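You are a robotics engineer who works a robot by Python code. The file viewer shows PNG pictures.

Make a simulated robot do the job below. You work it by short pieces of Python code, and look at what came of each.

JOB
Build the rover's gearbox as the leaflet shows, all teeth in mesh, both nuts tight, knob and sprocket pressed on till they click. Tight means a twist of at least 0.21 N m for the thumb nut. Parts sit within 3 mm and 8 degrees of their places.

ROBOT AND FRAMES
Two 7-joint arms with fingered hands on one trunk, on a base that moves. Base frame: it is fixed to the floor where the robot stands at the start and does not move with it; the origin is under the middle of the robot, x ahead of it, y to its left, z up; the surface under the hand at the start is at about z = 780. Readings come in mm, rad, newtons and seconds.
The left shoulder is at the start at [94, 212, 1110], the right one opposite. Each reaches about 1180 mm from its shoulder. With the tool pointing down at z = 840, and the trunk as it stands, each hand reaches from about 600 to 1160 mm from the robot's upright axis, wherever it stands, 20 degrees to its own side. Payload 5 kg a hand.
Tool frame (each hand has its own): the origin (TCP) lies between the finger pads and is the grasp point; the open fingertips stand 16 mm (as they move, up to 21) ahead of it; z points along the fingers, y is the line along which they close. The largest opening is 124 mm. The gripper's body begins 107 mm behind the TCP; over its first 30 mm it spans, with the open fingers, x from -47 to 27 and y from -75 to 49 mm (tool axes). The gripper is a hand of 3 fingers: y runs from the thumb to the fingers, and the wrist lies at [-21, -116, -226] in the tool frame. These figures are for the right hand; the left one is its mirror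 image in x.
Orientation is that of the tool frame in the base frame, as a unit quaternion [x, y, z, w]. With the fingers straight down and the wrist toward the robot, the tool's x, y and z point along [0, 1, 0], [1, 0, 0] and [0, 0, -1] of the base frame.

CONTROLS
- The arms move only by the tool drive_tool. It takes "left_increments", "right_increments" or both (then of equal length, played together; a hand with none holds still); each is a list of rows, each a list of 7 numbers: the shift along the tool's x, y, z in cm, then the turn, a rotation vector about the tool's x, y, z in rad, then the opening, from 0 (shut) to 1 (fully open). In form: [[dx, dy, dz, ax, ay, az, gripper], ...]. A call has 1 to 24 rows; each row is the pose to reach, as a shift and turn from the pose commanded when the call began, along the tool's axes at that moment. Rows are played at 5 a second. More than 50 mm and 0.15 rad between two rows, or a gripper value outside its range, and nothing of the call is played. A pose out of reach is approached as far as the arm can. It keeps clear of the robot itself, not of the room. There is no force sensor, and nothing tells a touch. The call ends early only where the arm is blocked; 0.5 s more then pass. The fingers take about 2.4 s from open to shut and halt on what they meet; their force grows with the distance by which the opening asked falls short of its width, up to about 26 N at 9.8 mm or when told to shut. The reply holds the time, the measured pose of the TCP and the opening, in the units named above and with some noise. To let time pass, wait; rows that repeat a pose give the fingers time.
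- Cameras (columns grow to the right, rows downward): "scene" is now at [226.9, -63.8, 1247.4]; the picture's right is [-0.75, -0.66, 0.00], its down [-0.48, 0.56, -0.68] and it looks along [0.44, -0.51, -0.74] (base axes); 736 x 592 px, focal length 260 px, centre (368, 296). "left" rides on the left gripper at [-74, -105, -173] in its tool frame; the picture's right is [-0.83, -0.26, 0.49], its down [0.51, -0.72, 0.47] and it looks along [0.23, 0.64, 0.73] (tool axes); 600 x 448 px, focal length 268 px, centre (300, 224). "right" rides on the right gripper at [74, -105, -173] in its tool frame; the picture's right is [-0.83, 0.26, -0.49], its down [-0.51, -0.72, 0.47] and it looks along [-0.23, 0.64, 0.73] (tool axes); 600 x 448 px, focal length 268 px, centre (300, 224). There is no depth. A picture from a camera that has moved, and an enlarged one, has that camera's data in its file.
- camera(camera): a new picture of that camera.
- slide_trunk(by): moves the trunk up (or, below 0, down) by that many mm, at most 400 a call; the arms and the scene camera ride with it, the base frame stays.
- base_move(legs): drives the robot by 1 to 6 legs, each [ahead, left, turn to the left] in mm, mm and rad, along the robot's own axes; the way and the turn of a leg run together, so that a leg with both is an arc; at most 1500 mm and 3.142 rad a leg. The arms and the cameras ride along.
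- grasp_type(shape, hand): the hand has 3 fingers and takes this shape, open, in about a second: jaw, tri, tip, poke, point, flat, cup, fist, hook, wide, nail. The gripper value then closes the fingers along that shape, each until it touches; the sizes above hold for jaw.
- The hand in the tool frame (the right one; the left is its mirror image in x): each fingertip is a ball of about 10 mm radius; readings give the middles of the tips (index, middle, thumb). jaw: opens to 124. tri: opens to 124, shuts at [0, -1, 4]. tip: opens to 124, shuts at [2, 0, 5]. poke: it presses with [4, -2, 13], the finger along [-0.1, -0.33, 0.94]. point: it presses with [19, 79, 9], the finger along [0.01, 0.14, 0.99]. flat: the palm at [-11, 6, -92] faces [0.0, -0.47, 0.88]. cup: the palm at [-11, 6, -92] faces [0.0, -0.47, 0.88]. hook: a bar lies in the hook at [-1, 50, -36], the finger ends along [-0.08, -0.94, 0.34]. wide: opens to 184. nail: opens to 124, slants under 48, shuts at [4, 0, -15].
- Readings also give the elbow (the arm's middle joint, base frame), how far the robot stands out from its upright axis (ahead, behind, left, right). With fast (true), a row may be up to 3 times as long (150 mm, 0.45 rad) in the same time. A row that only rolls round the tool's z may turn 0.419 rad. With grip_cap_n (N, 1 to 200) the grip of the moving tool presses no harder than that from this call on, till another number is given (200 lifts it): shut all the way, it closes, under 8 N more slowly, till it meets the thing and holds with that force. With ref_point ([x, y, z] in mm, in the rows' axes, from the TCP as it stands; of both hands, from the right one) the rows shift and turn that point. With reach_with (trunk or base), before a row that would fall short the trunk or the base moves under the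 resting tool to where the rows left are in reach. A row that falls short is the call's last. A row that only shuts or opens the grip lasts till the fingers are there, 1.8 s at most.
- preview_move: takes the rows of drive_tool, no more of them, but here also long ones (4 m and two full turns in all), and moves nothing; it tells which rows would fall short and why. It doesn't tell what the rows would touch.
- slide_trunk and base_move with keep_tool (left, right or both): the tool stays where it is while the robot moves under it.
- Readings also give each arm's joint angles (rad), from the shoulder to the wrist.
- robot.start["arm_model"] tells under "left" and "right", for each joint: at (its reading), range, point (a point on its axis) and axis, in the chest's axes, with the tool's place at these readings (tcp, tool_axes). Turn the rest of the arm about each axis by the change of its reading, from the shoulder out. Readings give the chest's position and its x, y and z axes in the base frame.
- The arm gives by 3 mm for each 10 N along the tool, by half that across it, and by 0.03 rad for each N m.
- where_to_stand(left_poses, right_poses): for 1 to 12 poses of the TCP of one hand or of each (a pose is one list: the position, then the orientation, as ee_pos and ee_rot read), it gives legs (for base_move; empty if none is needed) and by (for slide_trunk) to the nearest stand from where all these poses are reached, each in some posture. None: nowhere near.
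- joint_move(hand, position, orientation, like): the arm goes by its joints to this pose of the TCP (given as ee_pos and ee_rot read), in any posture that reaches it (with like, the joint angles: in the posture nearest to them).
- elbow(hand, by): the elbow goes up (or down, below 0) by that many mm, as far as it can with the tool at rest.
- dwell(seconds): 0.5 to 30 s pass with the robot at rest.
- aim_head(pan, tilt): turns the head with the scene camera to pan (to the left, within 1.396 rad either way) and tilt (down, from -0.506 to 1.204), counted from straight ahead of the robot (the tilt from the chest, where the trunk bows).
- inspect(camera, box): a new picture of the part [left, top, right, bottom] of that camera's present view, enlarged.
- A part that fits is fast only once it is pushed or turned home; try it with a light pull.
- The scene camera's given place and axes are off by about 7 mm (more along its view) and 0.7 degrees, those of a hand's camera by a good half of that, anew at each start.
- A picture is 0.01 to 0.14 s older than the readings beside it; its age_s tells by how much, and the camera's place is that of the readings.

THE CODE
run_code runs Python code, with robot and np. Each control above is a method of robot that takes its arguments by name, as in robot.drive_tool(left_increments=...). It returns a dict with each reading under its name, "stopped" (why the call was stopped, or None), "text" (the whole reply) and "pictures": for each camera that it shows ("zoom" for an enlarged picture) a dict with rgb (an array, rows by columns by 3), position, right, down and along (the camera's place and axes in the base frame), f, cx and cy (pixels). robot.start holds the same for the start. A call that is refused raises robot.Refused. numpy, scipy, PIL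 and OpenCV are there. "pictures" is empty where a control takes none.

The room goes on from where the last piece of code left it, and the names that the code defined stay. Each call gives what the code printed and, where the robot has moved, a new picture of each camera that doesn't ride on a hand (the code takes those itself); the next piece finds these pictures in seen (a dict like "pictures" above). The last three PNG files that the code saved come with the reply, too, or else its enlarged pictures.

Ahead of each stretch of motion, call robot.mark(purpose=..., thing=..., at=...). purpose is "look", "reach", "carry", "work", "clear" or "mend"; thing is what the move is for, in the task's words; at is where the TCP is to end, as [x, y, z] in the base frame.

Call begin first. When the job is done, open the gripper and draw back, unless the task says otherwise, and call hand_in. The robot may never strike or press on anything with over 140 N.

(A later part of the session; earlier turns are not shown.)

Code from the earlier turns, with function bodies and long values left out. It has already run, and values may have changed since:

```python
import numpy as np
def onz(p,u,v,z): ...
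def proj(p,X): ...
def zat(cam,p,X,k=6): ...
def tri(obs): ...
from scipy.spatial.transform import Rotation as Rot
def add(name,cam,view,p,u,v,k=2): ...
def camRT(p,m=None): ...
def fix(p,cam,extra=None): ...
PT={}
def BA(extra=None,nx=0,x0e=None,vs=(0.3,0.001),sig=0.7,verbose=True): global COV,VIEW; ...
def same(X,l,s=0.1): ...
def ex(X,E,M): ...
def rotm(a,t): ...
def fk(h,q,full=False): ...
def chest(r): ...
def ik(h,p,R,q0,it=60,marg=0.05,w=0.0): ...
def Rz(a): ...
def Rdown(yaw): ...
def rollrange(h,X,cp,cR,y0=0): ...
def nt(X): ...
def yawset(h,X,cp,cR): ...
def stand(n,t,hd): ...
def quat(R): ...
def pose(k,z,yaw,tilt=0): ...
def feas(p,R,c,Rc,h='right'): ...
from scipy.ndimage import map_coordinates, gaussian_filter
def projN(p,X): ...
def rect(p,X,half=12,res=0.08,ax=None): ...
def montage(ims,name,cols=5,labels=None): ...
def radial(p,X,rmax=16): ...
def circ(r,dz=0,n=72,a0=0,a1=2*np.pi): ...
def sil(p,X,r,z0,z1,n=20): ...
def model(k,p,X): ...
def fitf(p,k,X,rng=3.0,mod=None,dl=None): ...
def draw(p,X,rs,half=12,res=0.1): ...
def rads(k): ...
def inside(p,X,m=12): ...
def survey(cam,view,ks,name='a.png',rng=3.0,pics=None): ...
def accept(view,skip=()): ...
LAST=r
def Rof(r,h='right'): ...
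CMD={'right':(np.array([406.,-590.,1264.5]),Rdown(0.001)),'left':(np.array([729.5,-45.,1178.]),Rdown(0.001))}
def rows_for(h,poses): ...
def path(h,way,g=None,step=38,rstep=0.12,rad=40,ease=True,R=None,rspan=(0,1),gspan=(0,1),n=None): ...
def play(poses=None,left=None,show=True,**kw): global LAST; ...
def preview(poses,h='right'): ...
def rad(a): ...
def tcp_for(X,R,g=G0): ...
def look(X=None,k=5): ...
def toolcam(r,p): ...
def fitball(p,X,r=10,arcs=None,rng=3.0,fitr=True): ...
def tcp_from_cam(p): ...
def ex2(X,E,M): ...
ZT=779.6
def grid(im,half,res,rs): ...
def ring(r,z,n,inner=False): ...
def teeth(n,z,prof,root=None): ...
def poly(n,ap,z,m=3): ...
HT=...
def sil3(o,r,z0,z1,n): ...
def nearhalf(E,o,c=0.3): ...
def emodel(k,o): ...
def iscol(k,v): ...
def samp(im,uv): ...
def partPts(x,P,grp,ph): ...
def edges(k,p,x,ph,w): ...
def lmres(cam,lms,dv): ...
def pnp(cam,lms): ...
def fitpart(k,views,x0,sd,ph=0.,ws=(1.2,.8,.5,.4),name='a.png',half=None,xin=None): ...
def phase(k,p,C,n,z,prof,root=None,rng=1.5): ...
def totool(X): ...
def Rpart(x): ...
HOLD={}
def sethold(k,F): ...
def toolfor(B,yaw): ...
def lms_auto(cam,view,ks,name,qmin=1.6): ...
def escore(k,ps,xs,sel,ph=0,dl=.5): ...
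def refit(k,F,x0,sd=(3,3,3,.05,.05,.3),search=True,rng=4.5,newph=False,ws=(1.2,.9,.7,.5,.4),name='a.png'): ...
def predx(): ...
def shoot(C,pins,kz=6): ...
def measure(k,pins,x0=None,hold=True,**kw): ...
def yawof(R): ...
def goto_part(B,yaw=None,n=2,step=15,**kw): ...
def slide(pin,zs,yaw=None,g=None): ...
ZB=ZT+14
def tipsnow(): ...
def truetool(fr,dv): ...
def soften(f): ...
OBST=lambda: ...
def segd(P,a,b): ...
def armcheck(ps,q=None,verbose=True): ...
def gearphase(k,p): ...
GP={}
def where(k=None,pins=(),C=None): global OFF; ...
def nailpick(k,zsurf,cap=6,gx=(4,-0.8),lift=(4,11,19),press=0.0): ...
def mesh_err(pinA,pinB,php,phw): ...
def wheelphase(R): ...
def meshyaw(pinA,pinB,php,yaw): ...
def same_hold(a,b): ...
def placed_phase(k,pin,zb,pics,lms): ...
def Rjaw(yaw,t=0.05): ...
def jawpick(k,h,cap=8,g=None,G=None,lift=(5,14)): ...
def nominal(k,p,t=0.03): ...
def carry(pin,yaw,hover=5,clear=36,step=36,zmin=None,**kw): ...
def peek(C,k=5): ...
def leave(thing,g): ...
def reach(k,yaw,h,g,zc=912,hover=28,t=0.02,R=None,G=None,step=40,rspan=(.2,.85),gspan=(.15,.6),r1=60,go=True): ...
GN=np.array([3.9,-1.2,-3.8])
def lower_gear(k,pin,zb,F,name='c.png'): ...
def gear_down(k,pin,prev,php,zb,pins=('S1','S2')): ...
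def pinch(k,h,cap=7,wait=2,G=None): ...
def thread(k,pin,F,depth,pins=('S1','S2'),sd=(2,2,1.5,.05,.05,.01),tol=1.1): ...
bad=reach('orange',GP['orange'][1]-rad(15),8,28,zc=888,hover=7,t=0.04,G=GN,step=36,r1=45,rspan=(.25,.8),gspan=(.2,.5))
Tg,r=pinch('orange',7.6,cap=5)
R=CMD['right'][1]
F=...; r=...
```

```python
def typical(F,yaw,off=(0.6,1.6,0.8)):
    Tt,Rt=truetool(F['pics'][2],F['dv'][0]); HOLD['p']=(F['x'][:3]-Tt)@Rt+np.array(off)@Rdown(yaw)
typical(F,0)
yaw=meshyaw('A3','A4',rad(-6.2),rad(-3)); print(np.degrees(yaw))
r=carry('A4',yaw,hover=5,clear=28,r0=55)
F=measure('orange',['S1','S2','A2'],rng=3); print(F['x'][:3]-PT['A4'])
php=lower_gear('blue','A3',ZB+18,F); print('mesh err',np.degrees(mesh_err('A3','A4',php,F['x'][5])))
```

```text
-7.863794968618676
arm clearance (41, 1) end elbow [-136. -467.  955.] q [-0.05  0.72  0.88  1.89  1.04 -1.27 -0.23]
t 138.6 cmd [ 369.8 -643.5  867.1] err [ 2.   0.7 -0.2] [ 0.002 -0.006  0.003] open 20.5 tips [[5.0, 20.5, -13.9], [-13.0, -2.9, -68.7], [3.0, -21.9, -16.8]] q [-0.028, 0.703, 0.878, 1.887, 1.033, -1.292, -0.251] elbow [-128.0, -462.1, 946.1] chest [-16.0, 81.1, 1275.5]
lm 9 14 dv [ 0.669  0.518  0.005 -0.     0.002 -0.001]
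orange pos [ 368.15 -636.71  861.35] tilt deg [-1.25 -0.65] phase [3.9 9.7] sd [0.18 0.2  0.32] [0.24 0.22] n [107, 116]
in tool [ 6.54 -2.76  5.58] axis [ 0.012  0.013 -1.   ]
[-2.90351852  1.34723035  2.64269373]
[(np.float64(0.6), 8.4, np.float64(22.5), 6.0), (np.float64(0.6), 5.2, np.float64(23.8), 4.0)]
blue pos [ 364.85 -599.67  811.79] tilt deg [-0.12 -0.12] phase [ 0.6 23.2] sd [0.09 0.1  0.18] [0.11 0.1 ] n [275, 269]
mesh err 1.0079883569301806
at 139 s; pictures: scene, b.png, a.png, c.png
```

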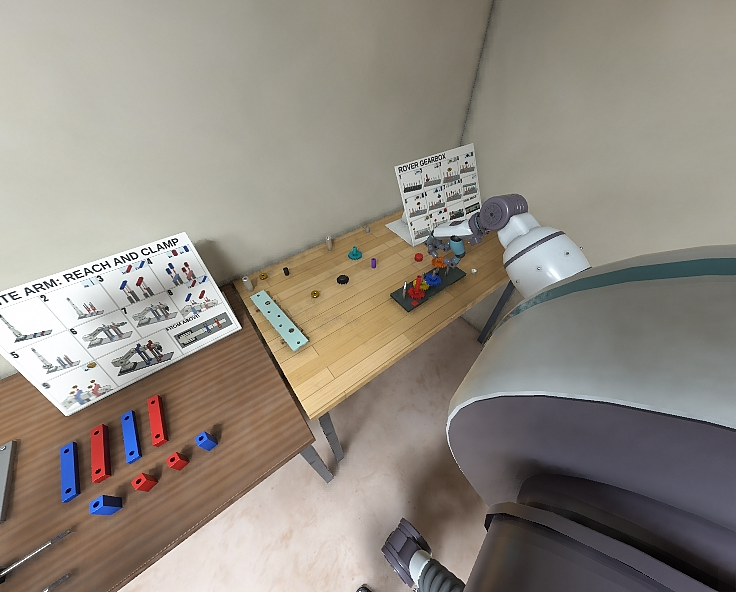

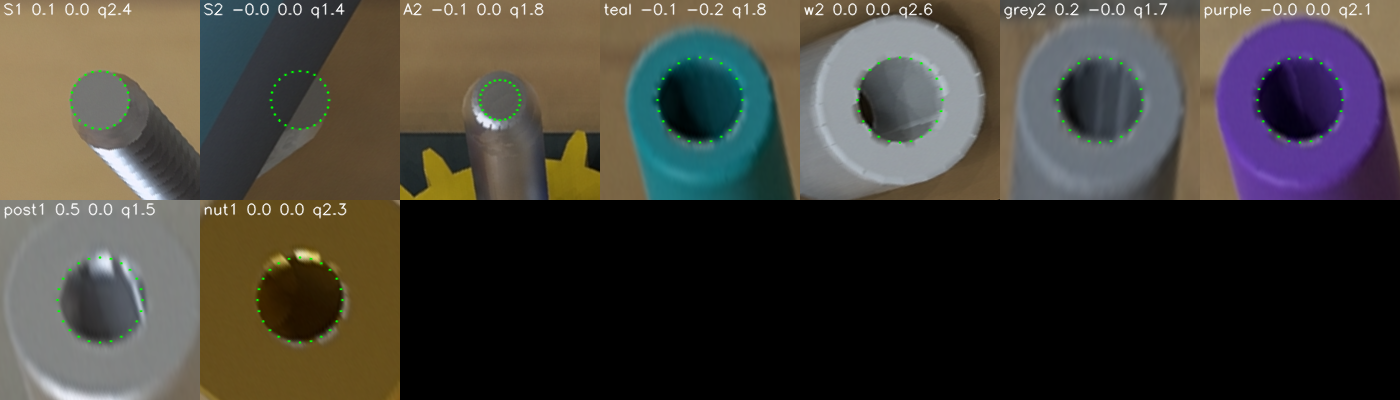

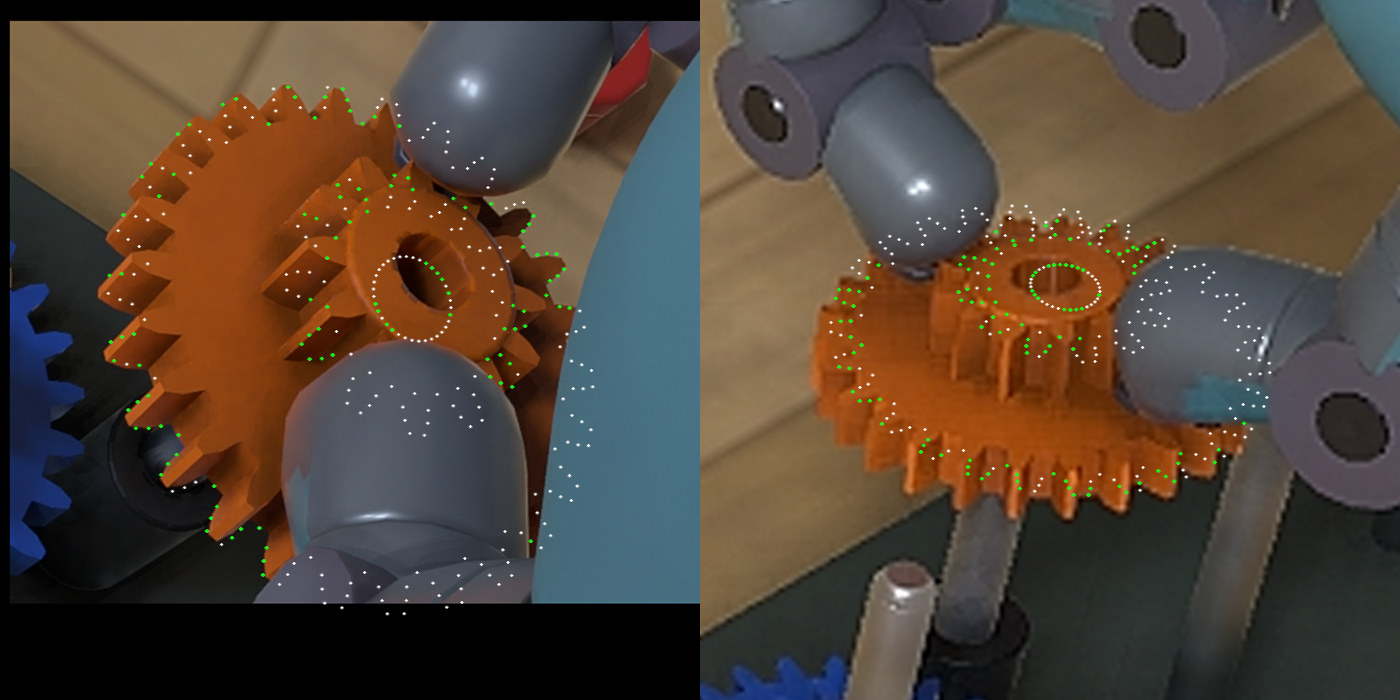

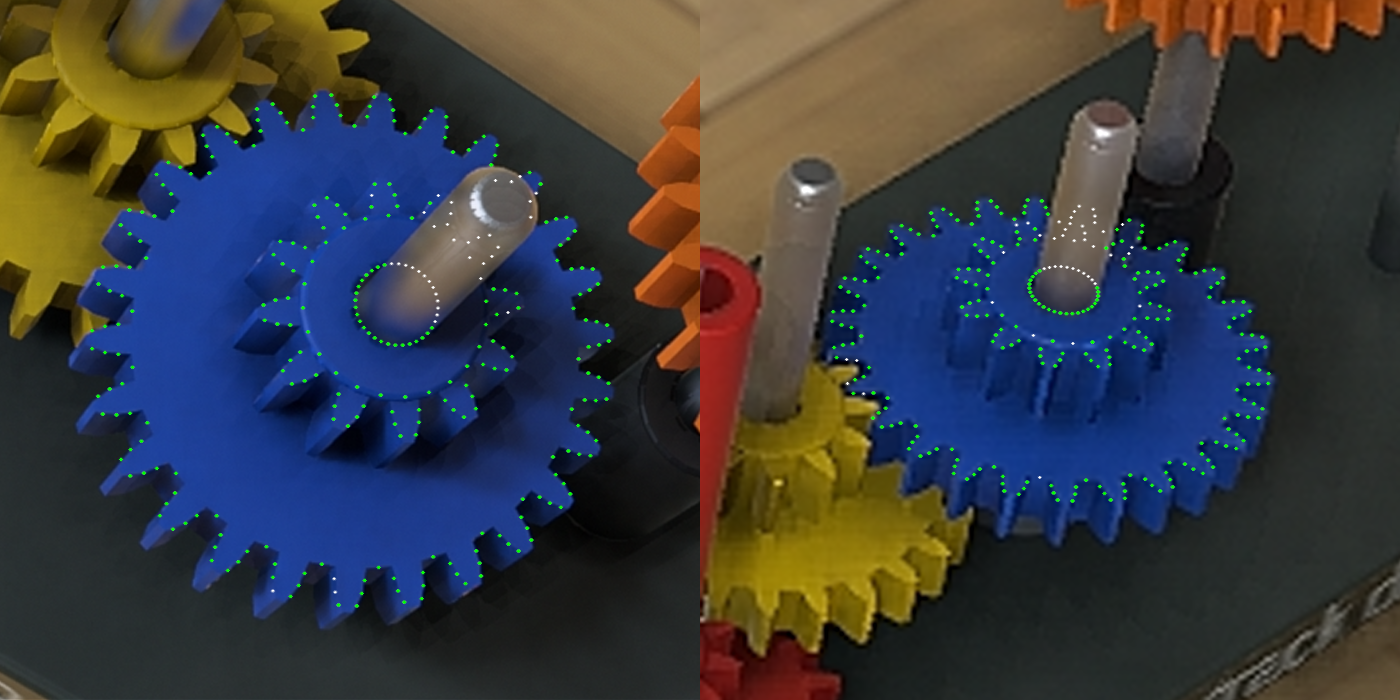

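```python
def refit_gear(k,F,x0,ph,rng=3.5):
    zr,zs=F['pics'][:2]; lr,ls=F['lms']; pr,pc=fix(zr,'right',pnp('right',lr)[0]),fix(zs,'scene',pnp('scene',ls)[0])
    for p in (pr,pc): p['sm']=gaussian_filter(p['rgb'].astype(np.float32),(1.2,1.2,0))
    x=np.array(x0,float); H=HT[k]; g=np.arange(-rng,rng+.1,.5); S=np.stack(np.meshgrid(g,g,g),-1).reshape(-1,3)
    xs=x+np.c_[S,np.zeros((len(S),3))]; x=xs[escore(k,(pr,pc),xs,lambda P:P[:,2]>H-1).argmax()]
    top=x[:3]+Rpart(x)@[0,0,H]; best=None
    for dz in (-1,0,1):
        g=np.radians(np.arange(-12,12.1,1.5)); S=np.stack(np.meshgrid(g,g,x[5]+np.arange(-5,5)/10*2*np.pi/26),-1).reshape(-1,3)
        d=top-pr['position']; tp=top+d/abs(d[2])*dz
        ax=Rot.from_rotvec(np.c_[S[:,:2],np.zeros(len(S))]).apply([0,0,H]); xs=np.c_[tp-ax,S]
        s=escore(k,(pr,pc),xs,lambda P:(P[:,2]<9)&(np.arange(len(P))%2==0))
        if best is None or s.max()>best[0]: best=(s.max(),xs[s.argmax()])
    x=best[1]; G=fitpart(k,[('right',zr,lr),('scene',zs,ls)],x,(3,3,3,.1,.1,.3),ph=ph,ws=(1.2,.9,.7,.5,.4)); G['pics']=F['pics']; G['lms']=F['lms']; return G
F=refit_gear('orange',F,np.r_[PT['A4']+[0,0,4],0,0,rad(2.8)],rad(7)); sethold('orange',F); print(F['x'][:3]-PT['A4'])
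```

```text
orange pos [ 369.49 -638.3   860.75] tilt deg [0.61 8.02] phase [3.1 7.1] sd [0.15 0.17 0.23] [0.13 0.12] n [201, 207]
in tool [ 5.15 -1.23  6.24] axis [ 0.001  0.166 -0.986]
[-1.55960944 -0.24534172  2.04495615]
at 139 s; pictures: a.png
```

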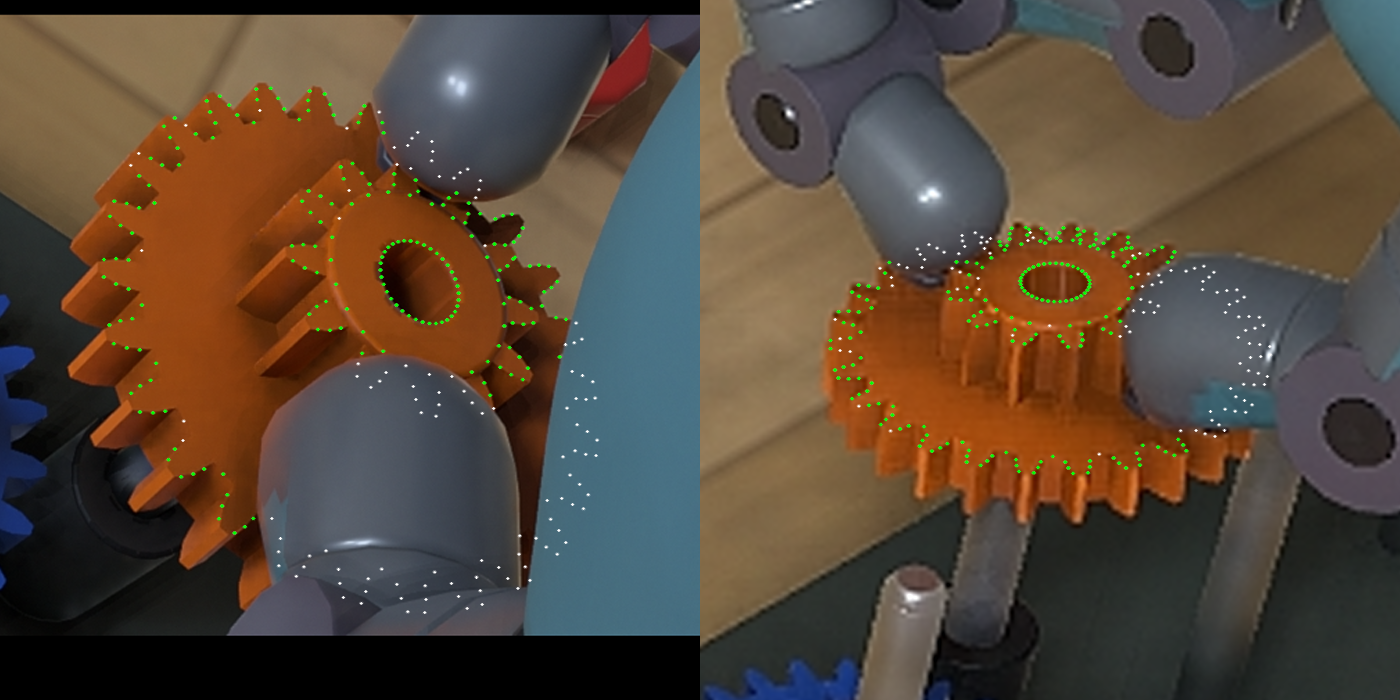

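```python
import inspect as _i
z0=PT['A4'][2]
y0=yawof(CMD['right'][1]); y1=meshyaw('A3','A4',php,y0); print(np.degrees([y0,y1]))
for p,R,g in slide('A4',z0+np.array([3,2.5]),yaw=y1):
    print(p.round(1),R.round(3))
p,R,g=slide('A4',[ZB+27],yaw=y1)[0]
print('seated pose',p, 'nail pts',[(p+R@np.array(v)).round(1) for v in ([4,12,-3.8],[4,-14,-3.8])])
print(LAST['right_fingertips'])
```

```text
[-7.85773793 -8.08357007]
[ 370.5 -643.2  868.1] [[ 0.141  0.976  0.165]
 [ 0.99  -0.139 -0.023]
 [ 0.001  0.166 -0.986]]
[ 370.5 -643.2  867.6] [[ 0.141  0.976  0.165]
 [ 0.99  -0.139 -0.023]
 [ 0.001  0.166 -0.986]]
seated pose [ 370.50053764 -643.18941047  826.94811873] nail pts [array([ 382.2, -640.8,  832.7]), array([ 356.8, -637.2,  828.4])]
[[5.0, 20.5, -13.9], [-13.0, -2.9, -68.7], [3.0, -21.9, -16.8]]
at 139 s; pictures: none, as the robot has not moved
```

```python
robot.mark(purpose='carry',thing='orange gear',at=slide('A4',[ZB+27],yaw=y1)[0][0].tolist())
pe,Re,_=slide('A4',[z0+2.2],yaw=y1)[0]
ps=path('right',[pe],R=Re,step=12,n=3)
for p,R,g in ps: print((p+R@HOLD['p']-PT['A4']).round(2))
play(ps)
F=measure('orange',['S1','S2'],rng=2.5); print((F['x'][:3]-PT['A4']).round(2),np.degrees(F['x'][3:]).round(1))
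```

```text
[-1.1  -0.17  2.08]
[-0.46 -0.07  2.14]
[0.  0.  2.2]
t 139.6 cmd [ 370.5 -643.2  867.3] err [1.  1.7 0.9] [ 0.    -0.007  0.003] open 19.9 tips [[5.0, 20.5, -13.9], [-13.0, -2.9, -68.7], [3.0, -21.9, -16.8]] q [-0.028, 0.613, 0.925, 1.915, 1.065, -1.185, -0.33] elbow [-141.8, -431.2, 921.9] chest [-16.1, 81.2, 1275.5]
lm 8 14 dv [-0.122  0.273  0.435  0.001 -0.    -0.001]
orange pos [ 370.39 -637.52  861.41] tilt deg [-0.05 -0.47] phase [2.6 7. ] sd [0.16 0.18 0.21] [0.13 0.12] n [198, 203]
in tool [ 5.59 -1.87  5.62] axis [ 0.     0.158 -0.987]
[-0.66  0.53  2.7 ] [-0.  -0.5  2.6]
at 140 s; pictures: scene, b.png, a.png
```

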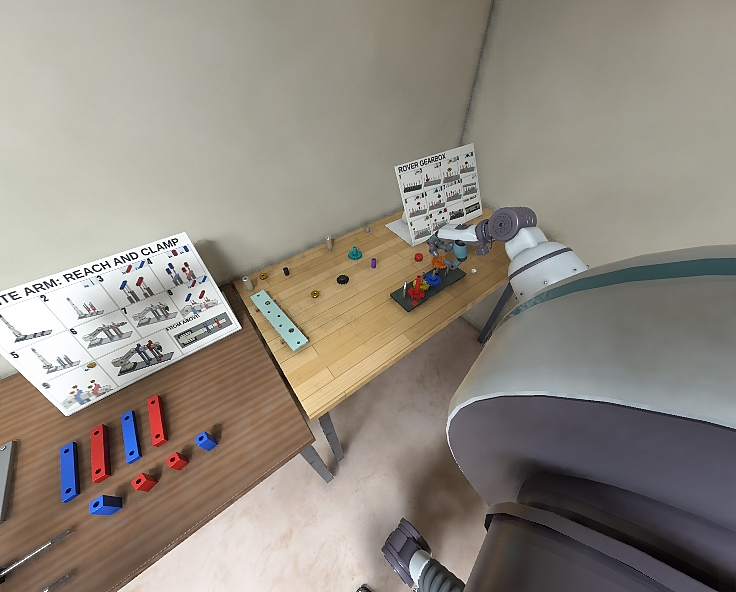

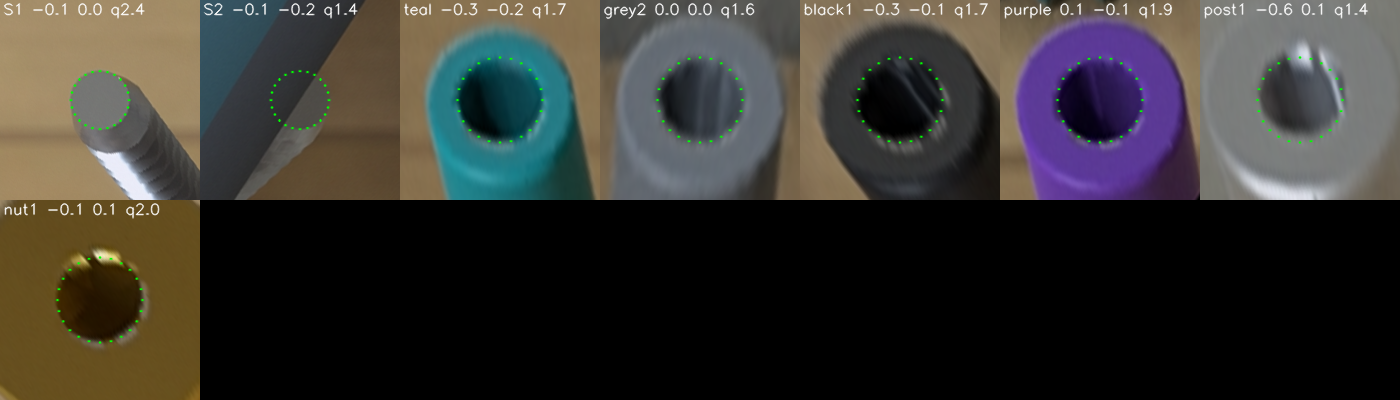

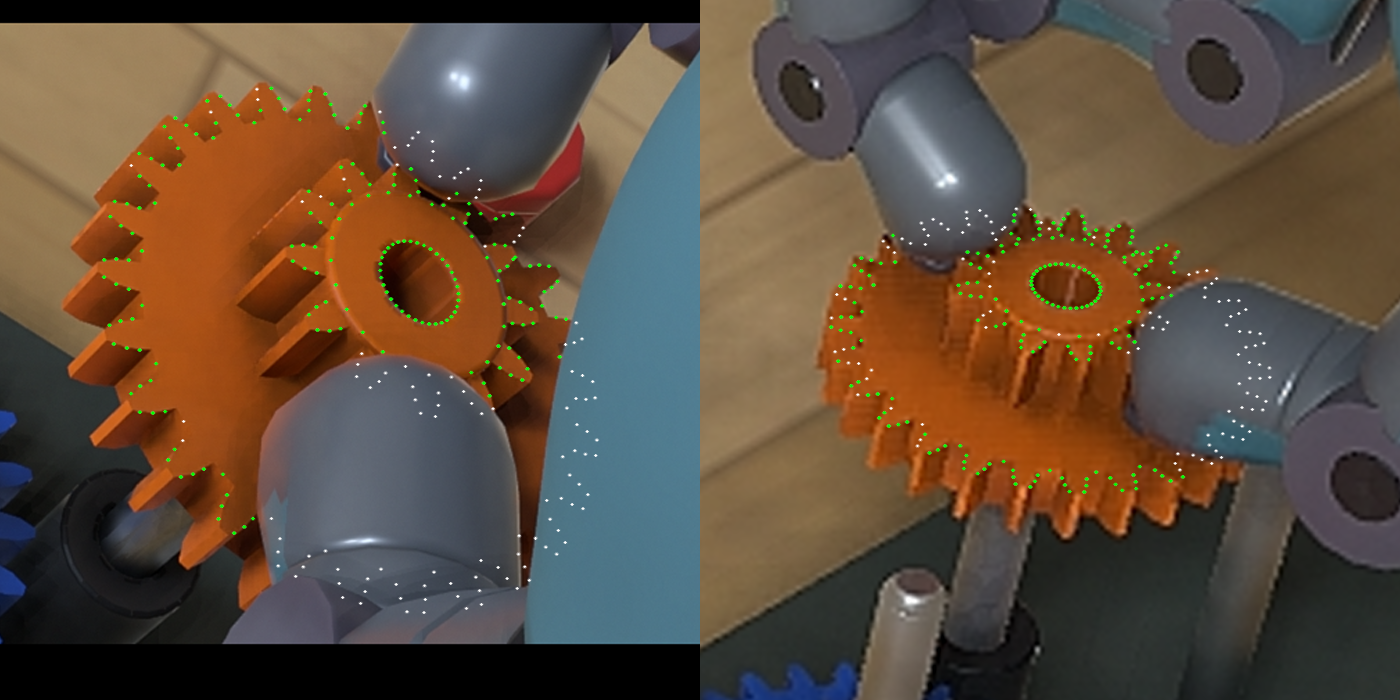

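```python
F=gear_down('orange','A4','A3',php,ZB+27); print((F['x'][:3]-PT['A4']).round(2),np.degrees(F['x'][3:]).round(1))
```

```text
t 141.1 cmd [ 371.2 -643.7  851.5] err [1.4 1.7 1. ] [ 0.002 -0.006 -0.005] open 19.9 tips [[5.4, 19.2, -14.9], [-13.0, -2.9, -68.7], [3.1, -22.3, -16.4]] q [-0.026, 0.609, 0.904, 1.897, 1.052, -1.171, -0.337] elbow [-143.1, -430.4, 923.8] chest [-16.4, 81.0, 1275.5]
lm 7 14 dv [ 1.371  0.717 -0.524  0.001  0.001 -0.001]
orange pos [ 371.54 -638.38  846.15] tilt deg [-3.24 -2.23] phase [3.3 7. ] sd [0.15 0.18 0.2 ] [0.13 0.12] n [207, 221]
in tool [ 5.33 -1.28  5.26] axis [ 0.051  0.112 -0.992]
on pin [  0.49  -0.32 -12.55]
t 143.3 cmd [ 370.9 -643.7  826.2] err [1.6 2.1 0.6] [-0.001 -0.003  0.003] open 20.4 tips [[5.4, 19.2, -14.9], [-13.0, -2.9, -68.7], [3.1, -22.3, -16.4]] q [-0.017, 0.618, 0.873, 1.841, 1.073, -1.183, -0.339] elbow [-137.2, -431.2, 919.4] chest [-16.2, 81.1, 1275.5]
lm 7 14 dv [-0.511  0.121  0.965  0.002 -0.    -0.001]
orange pos [ 371.02 -637.83  820.46] tilt deg [0.08 0.1 ] phase [4.1 7. ] sd [0.16 0.17 0.21] [0.16 0.13] n [155, 162]
in tool [ 5.52 -1.41  5.9 ] axis [ 0.05   0.114 -0.992]
height over seat -0.13952771046149337
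[ -0.03   0.23 -38.24] [0.1 0.1 4.1]
at 143 s; pictures: scene, b.png, a.png, c.png
```

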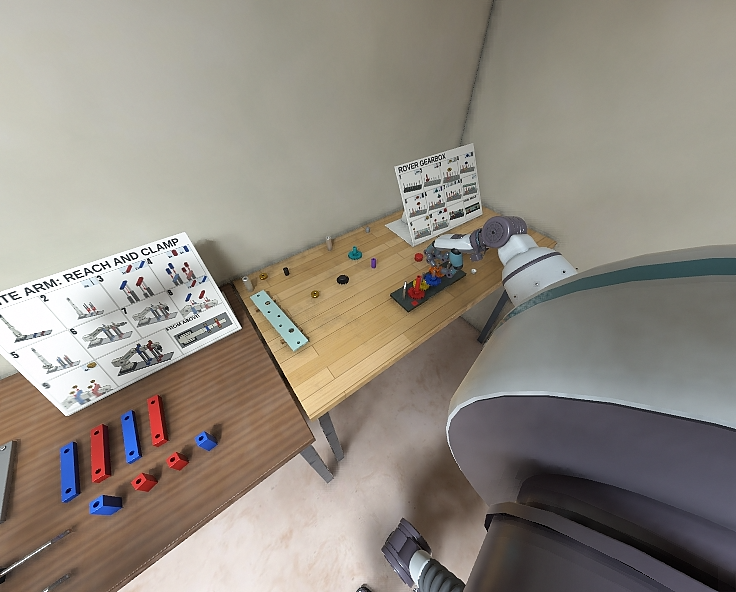

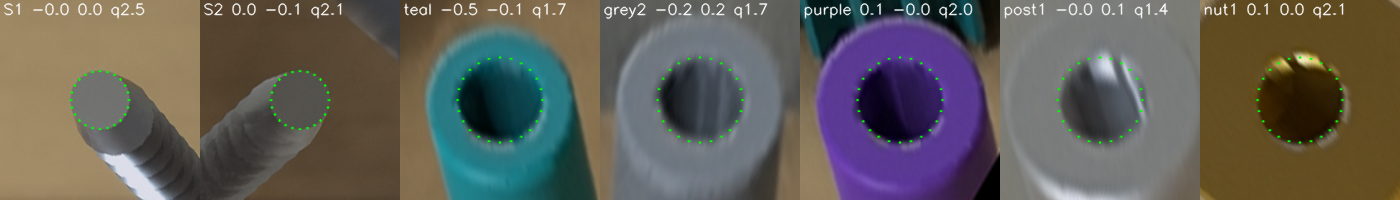

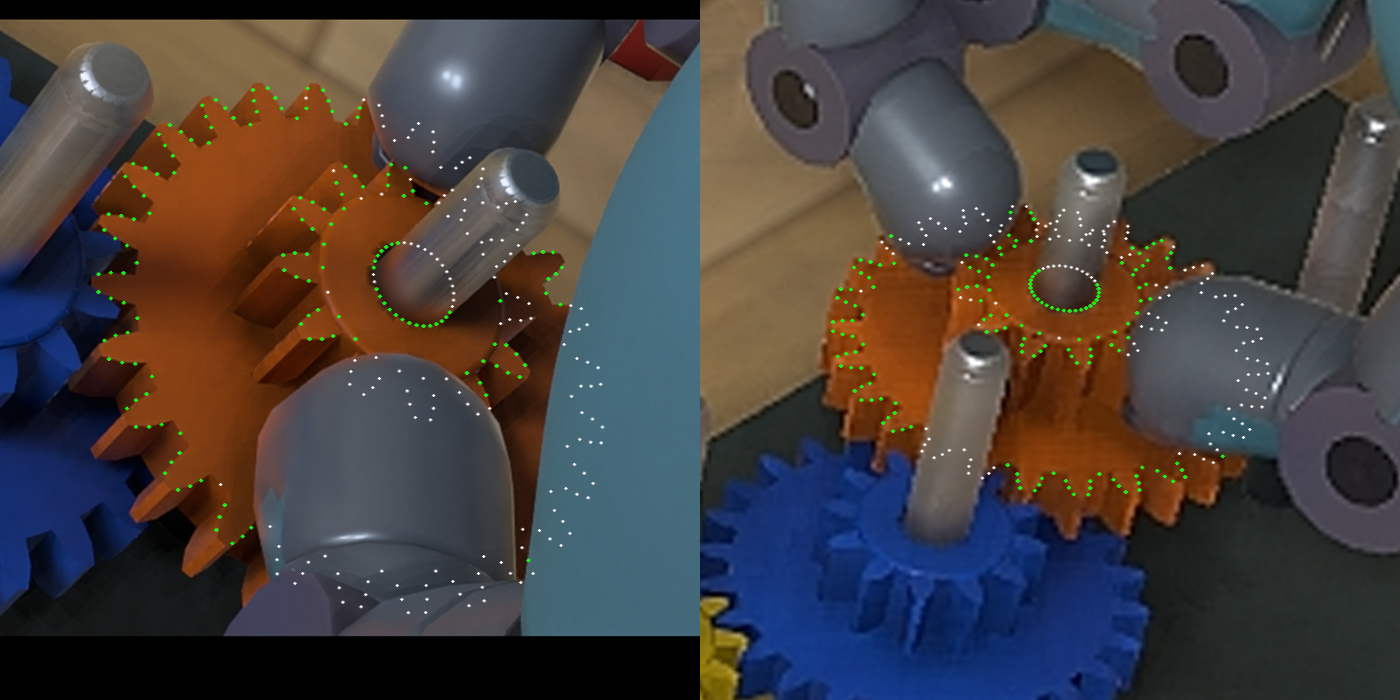

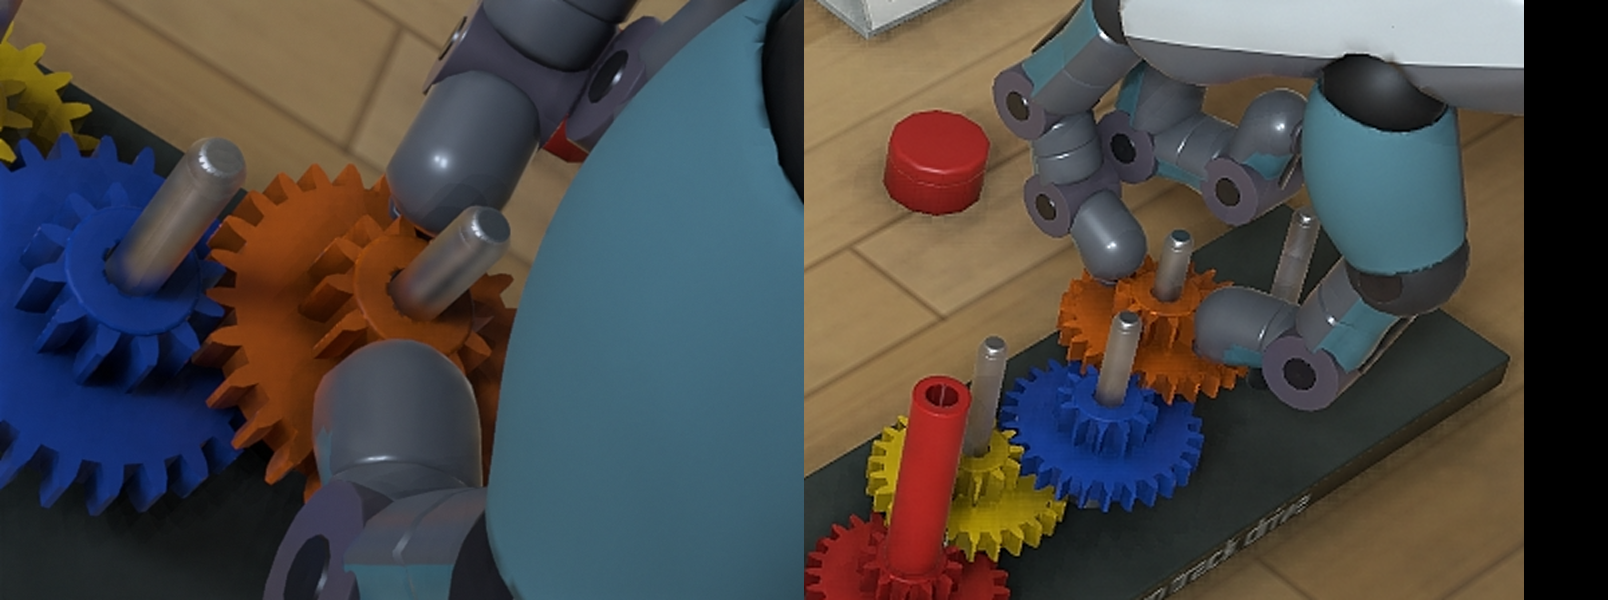

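```python
php=lower_gear('orange','A4',ZB+27,F); print('orange pinion phase',np.degrees(php))
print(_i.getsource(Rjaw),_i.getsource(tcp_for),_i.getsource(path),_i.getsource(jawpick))
leave('orange gear',29)
ps=reach('purple',rad(-8),20,24,G=GN,t=0.0,hover=28,zc=905)
if ps is None: where('purple')
```

```text
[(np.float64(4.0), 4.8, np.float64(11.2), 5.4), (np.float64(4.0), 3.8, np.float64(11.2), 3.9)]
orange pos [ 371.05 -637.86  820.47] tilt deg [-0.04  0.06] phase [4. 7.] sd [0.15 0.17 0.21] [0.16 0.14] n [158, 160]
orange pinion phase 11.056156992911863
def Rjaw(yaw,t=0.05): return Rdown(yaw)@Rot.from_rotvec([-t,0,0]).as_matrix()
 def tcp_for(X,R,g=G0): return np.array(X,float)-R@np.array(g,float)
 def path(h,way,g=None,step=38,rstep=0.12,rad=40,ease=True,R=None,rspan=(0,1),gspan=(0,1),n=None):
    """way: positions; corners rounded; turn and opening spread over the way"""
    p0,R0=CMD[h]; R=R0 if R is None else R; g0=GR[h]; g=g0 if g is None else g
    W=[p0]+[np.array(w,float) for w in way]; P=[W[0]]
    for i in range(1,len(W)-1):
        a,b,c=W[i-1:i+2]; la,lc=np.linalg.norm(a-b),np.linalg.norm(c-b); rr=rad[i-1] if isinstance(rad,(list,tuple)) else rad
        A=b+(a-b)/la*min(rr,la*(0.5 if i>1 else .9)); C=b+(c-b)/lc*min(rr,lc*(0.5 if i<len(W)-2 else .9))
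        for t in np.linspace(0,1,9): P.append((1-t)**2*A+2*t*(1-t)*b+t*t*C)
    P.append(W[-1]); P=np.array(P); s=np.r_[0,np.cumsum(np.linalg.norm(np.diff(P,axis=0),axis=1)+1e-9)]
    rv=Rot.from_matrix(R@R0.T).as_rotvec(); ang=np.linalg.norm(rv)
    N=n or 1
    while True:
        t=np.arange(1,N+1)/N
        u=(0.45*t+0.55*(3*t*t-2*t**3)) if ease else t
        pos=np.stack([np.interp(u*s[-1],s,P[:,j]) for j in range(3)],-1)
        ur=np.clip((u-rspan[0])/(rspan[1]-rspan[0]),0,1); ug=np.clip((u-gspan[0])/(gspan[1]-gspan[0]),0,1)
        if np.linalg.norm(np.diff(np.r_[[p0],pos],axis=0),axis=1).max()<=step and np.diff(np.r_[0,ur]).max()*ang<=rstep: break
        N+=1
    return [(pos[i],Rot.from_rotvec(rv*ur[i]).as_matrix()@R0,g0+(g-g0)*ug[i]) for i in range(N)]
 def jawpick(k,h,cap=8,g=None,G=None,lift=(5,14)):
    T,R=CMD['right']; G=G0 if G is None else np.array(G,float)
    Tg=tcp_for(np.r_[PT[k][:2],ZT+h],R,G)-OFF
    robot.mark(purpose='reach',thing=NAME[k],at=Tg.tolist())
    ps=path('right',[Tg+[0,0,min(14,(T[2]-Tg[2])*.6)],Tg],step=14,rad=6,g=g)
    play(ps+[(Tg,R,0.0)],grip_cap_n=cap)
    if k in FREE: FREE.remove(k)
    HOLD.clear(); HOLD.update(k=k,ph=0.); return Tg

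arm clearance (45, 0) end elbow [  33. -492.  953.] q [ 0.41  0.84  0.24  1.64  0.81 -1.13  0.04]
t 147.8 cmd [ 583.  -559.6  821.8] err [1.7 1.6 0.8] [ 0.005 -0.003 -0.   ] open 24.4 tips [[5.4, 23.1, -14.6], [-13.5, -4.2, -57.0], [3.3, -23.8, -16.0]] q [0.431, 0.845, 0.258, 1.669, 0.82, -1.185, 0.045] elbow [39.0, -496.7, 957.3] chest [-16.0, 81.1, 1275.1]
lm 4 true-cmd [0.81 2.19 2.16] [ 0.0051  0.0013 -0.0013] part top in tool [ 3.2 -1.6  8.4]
at 148 s; pictures: scene, c.png, b.png, a.png
```

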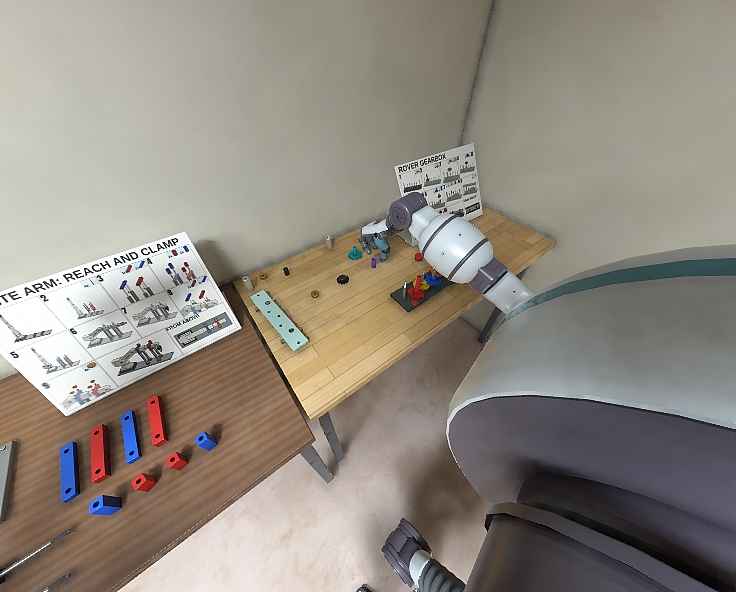

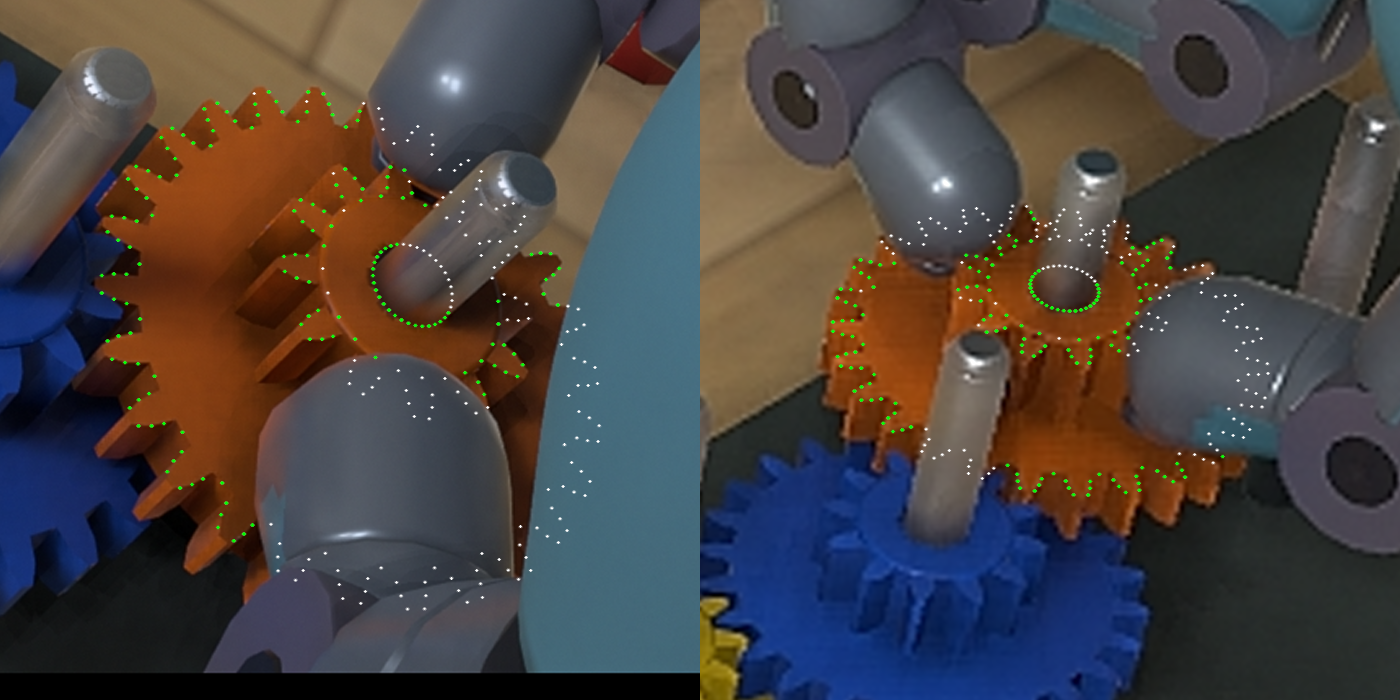

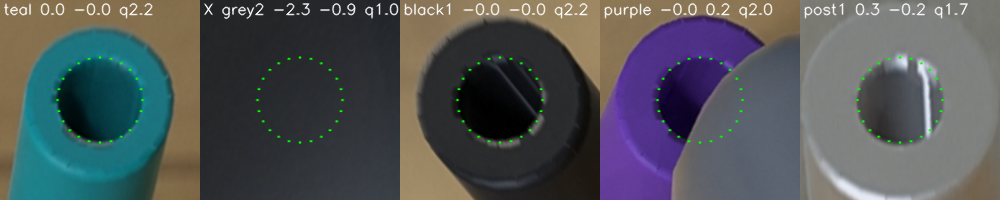

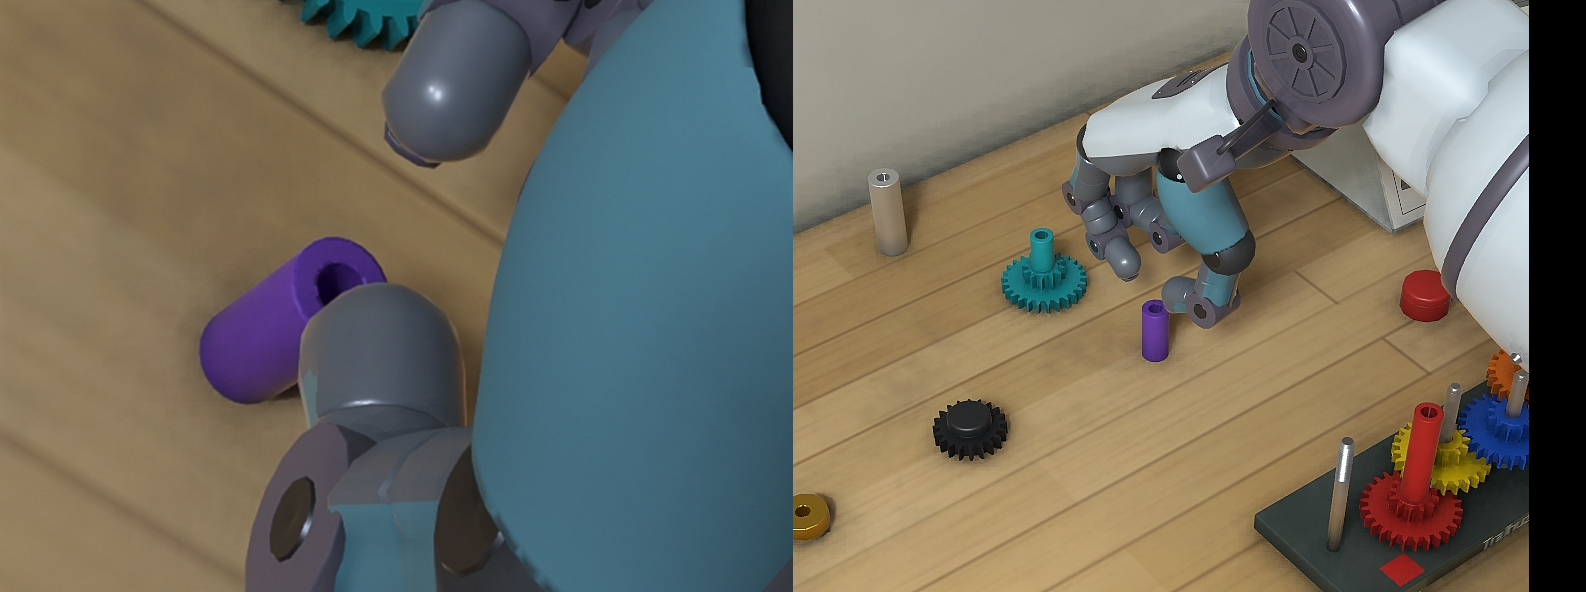

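```python
Tg,r=pinch('purple',20,cap=7)
F=measure('purple',[],x0=np.r_[PT['purple'][:2],ZT,0,0,0],rng=2.5,sd=(2,2,.5,.04,.04,.01)); print((F['x'][:3]-np.r_[PT['purple'][:2],ZT]).round(2))
```

```text
t 150.5 cmd [ 582.5 -560.2  793.6] err [1.7 2.7 3. ] [ 0.005 -0.003 -0.   ] open 7.5 tips [[5.7, 13.0, -14.4], [-13.3, -4.7, -67.3], [3.4, -17.8, -16.4]] q [0.422, 0.824, 0.244, 1.639, 0.806, -1.141, 0.028] elbow [35.7, -486.9, 949.2] chest [-15.9, 81.1, 1275.1]
lm 1 11 dv [ 0.196  1.454  0.164 -0.002  0.     0.   ]
purple pos [ 581.12 -554.13  779.64] tilt deg [0.13 4.2 ] phase [-0. -0.] sd [0.33 0.39 0.38] [0.18 0.21] n [108, 114]
in tool [ 5.78 -2.23 14.  ] axis [ 0.008  0.073 -0.997]
[-1.57 -0.18  0.04]
at 151 s; pictures: scene, b.png, a.png
```

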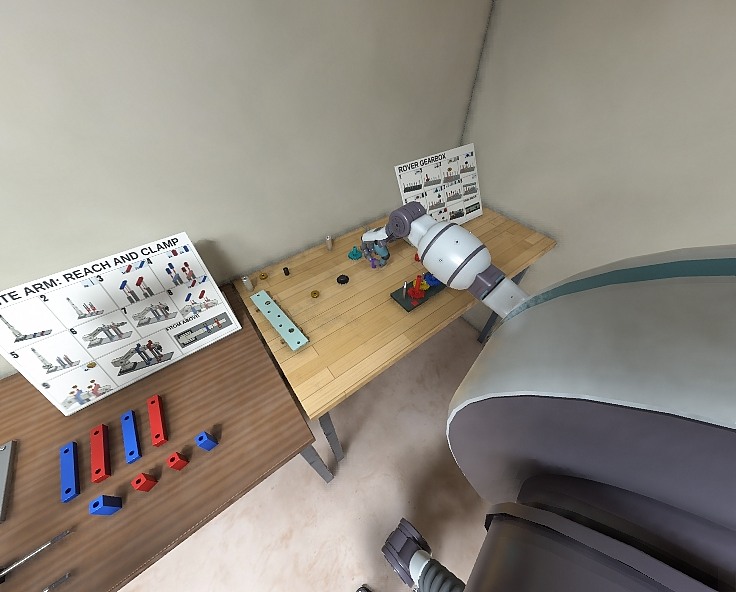

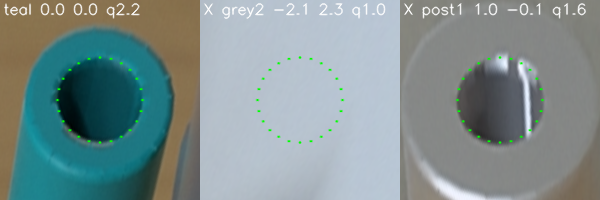

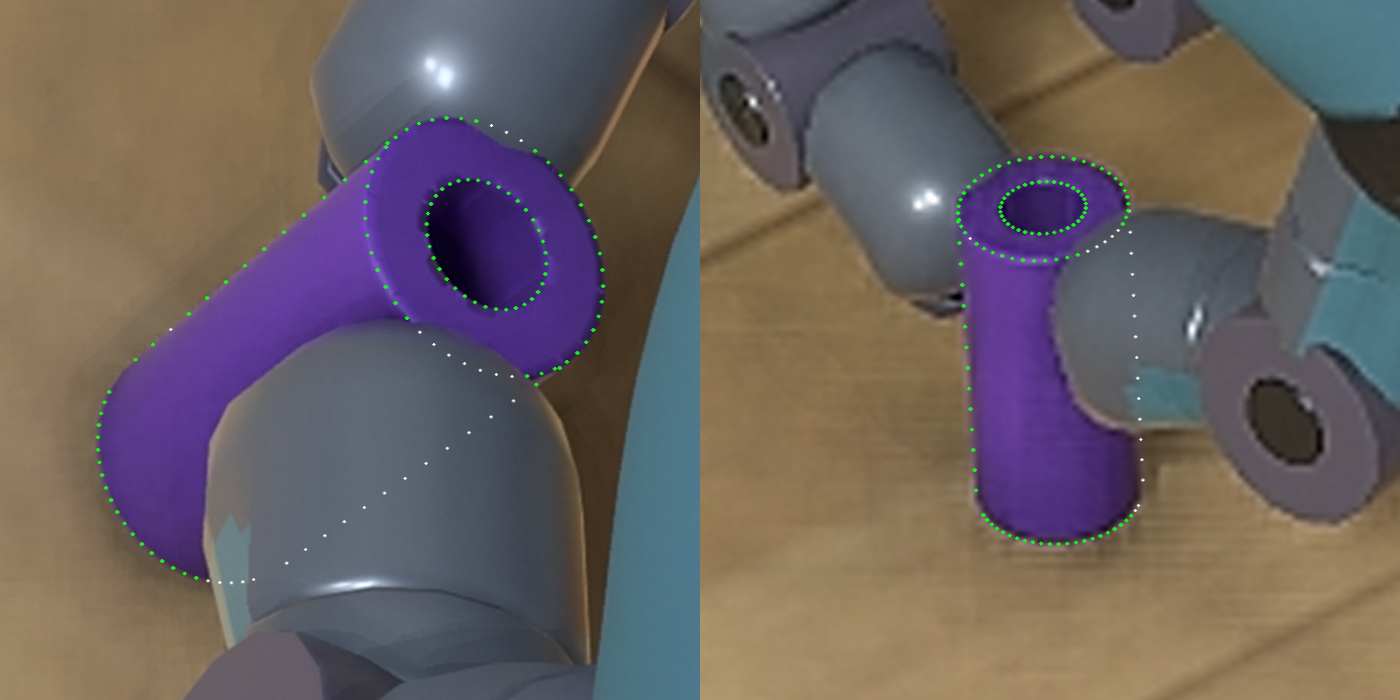

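```python
typical(F,rad(-8)); print(HOLD['p'])
carry('A5',rad(-6),hover=4,clear=30)
F=measure('purple',['S1','S2'],rng=4); print((F['x'][:3]-PT['A5']).round(2))
```

```text
[ 5.1860061  -2.25092348 16.34319796]
arm clearance (76, 0) end elbow [-139. -463.  951.] q [-0.05  0.7   0.97  1.83  1.14 -1.29 -0.37]
t 153.8 cmd [ 349.6 -675.3  879.1] err [1.3 1.7 1.3] [ 0.004 -0.003  0.001] open 8.1 tips [[5.7, 13.0, -14.4], [-12.8, -3.2, -70.7], [3.4, -17.8, -16.4]] q [-0.038, 0.695, 0.969, 1.833, 1.134, -1.299, -0.38] elbow [-138.2, -461.1, 948.6] chest [-15.8, 81.0, 1275.1]
lm 6 13 dv [-0.873 -0.409  0.832 -0.     0.001 -0.001]
purple pos [ 348.35 -669.69  865.24] tilt deg [ 0.37 -0.74] phase [-1.7 -0. ] sd [0.16 0.2  0.26] [0.12 0.13] n [106, 118]
in tool [ 5.36 -2.89 13.75] axis [ 0.     0.061 -0.998]
[-0.8   0.24  6.54]
at 154 s; pictures: scene, b.png, a.png
```

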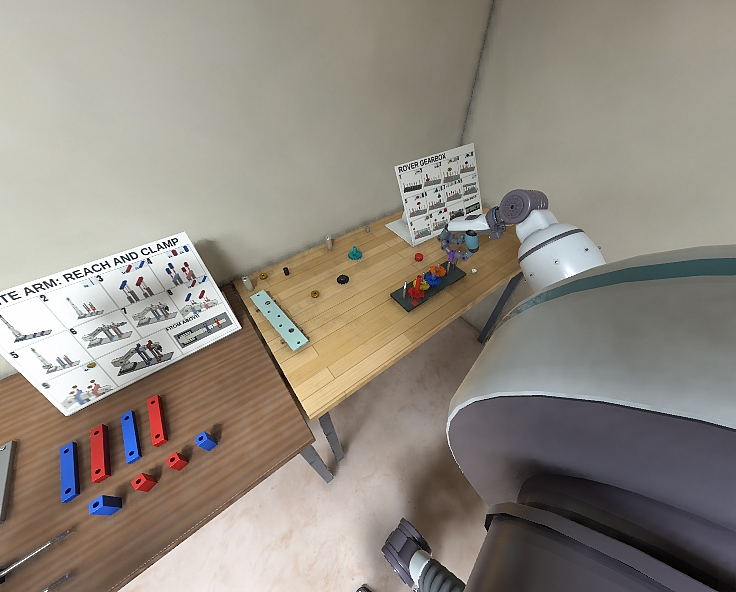

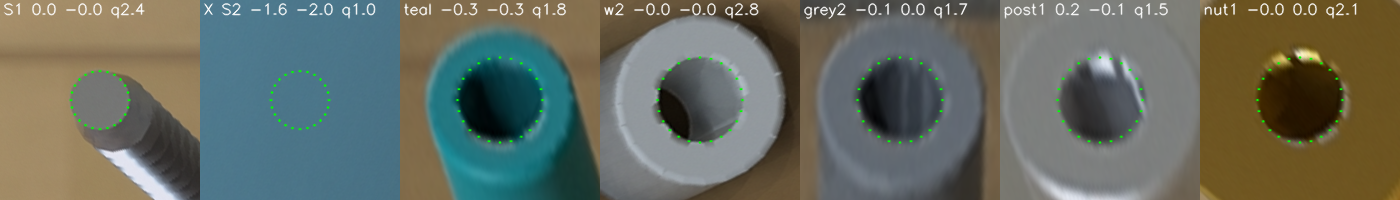

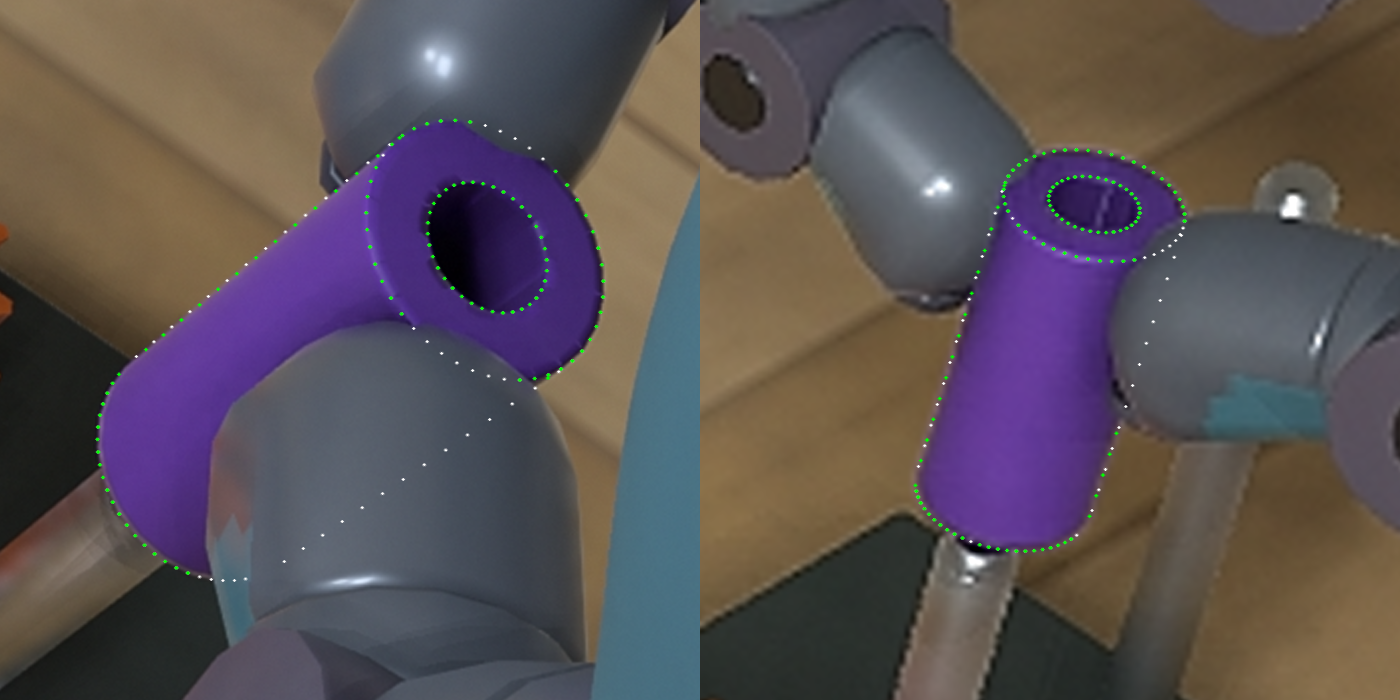

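```python
o=thread('purple','A5',F,33); print(o is None)
```

```text
t 155.7 cmd [ 350.6 -675.5  839.6] err [ 1.5  1.2 -0.2] [-0.003 -0.004  0.004] open 8.2 tips [[5.7, 13.0, -14.4], [-12.8, -3.2, -70.7], [3.4, -17.8, -16.4]] q [-0.035, 0.667, 0.918, 1.801, 1.1, -1.243, -0.412] elbow [-138.3, -449.7, 936.8] chest [-15.9, 81.0, 1275.1]
True
at 156 s; pictures: scene, c.png
```

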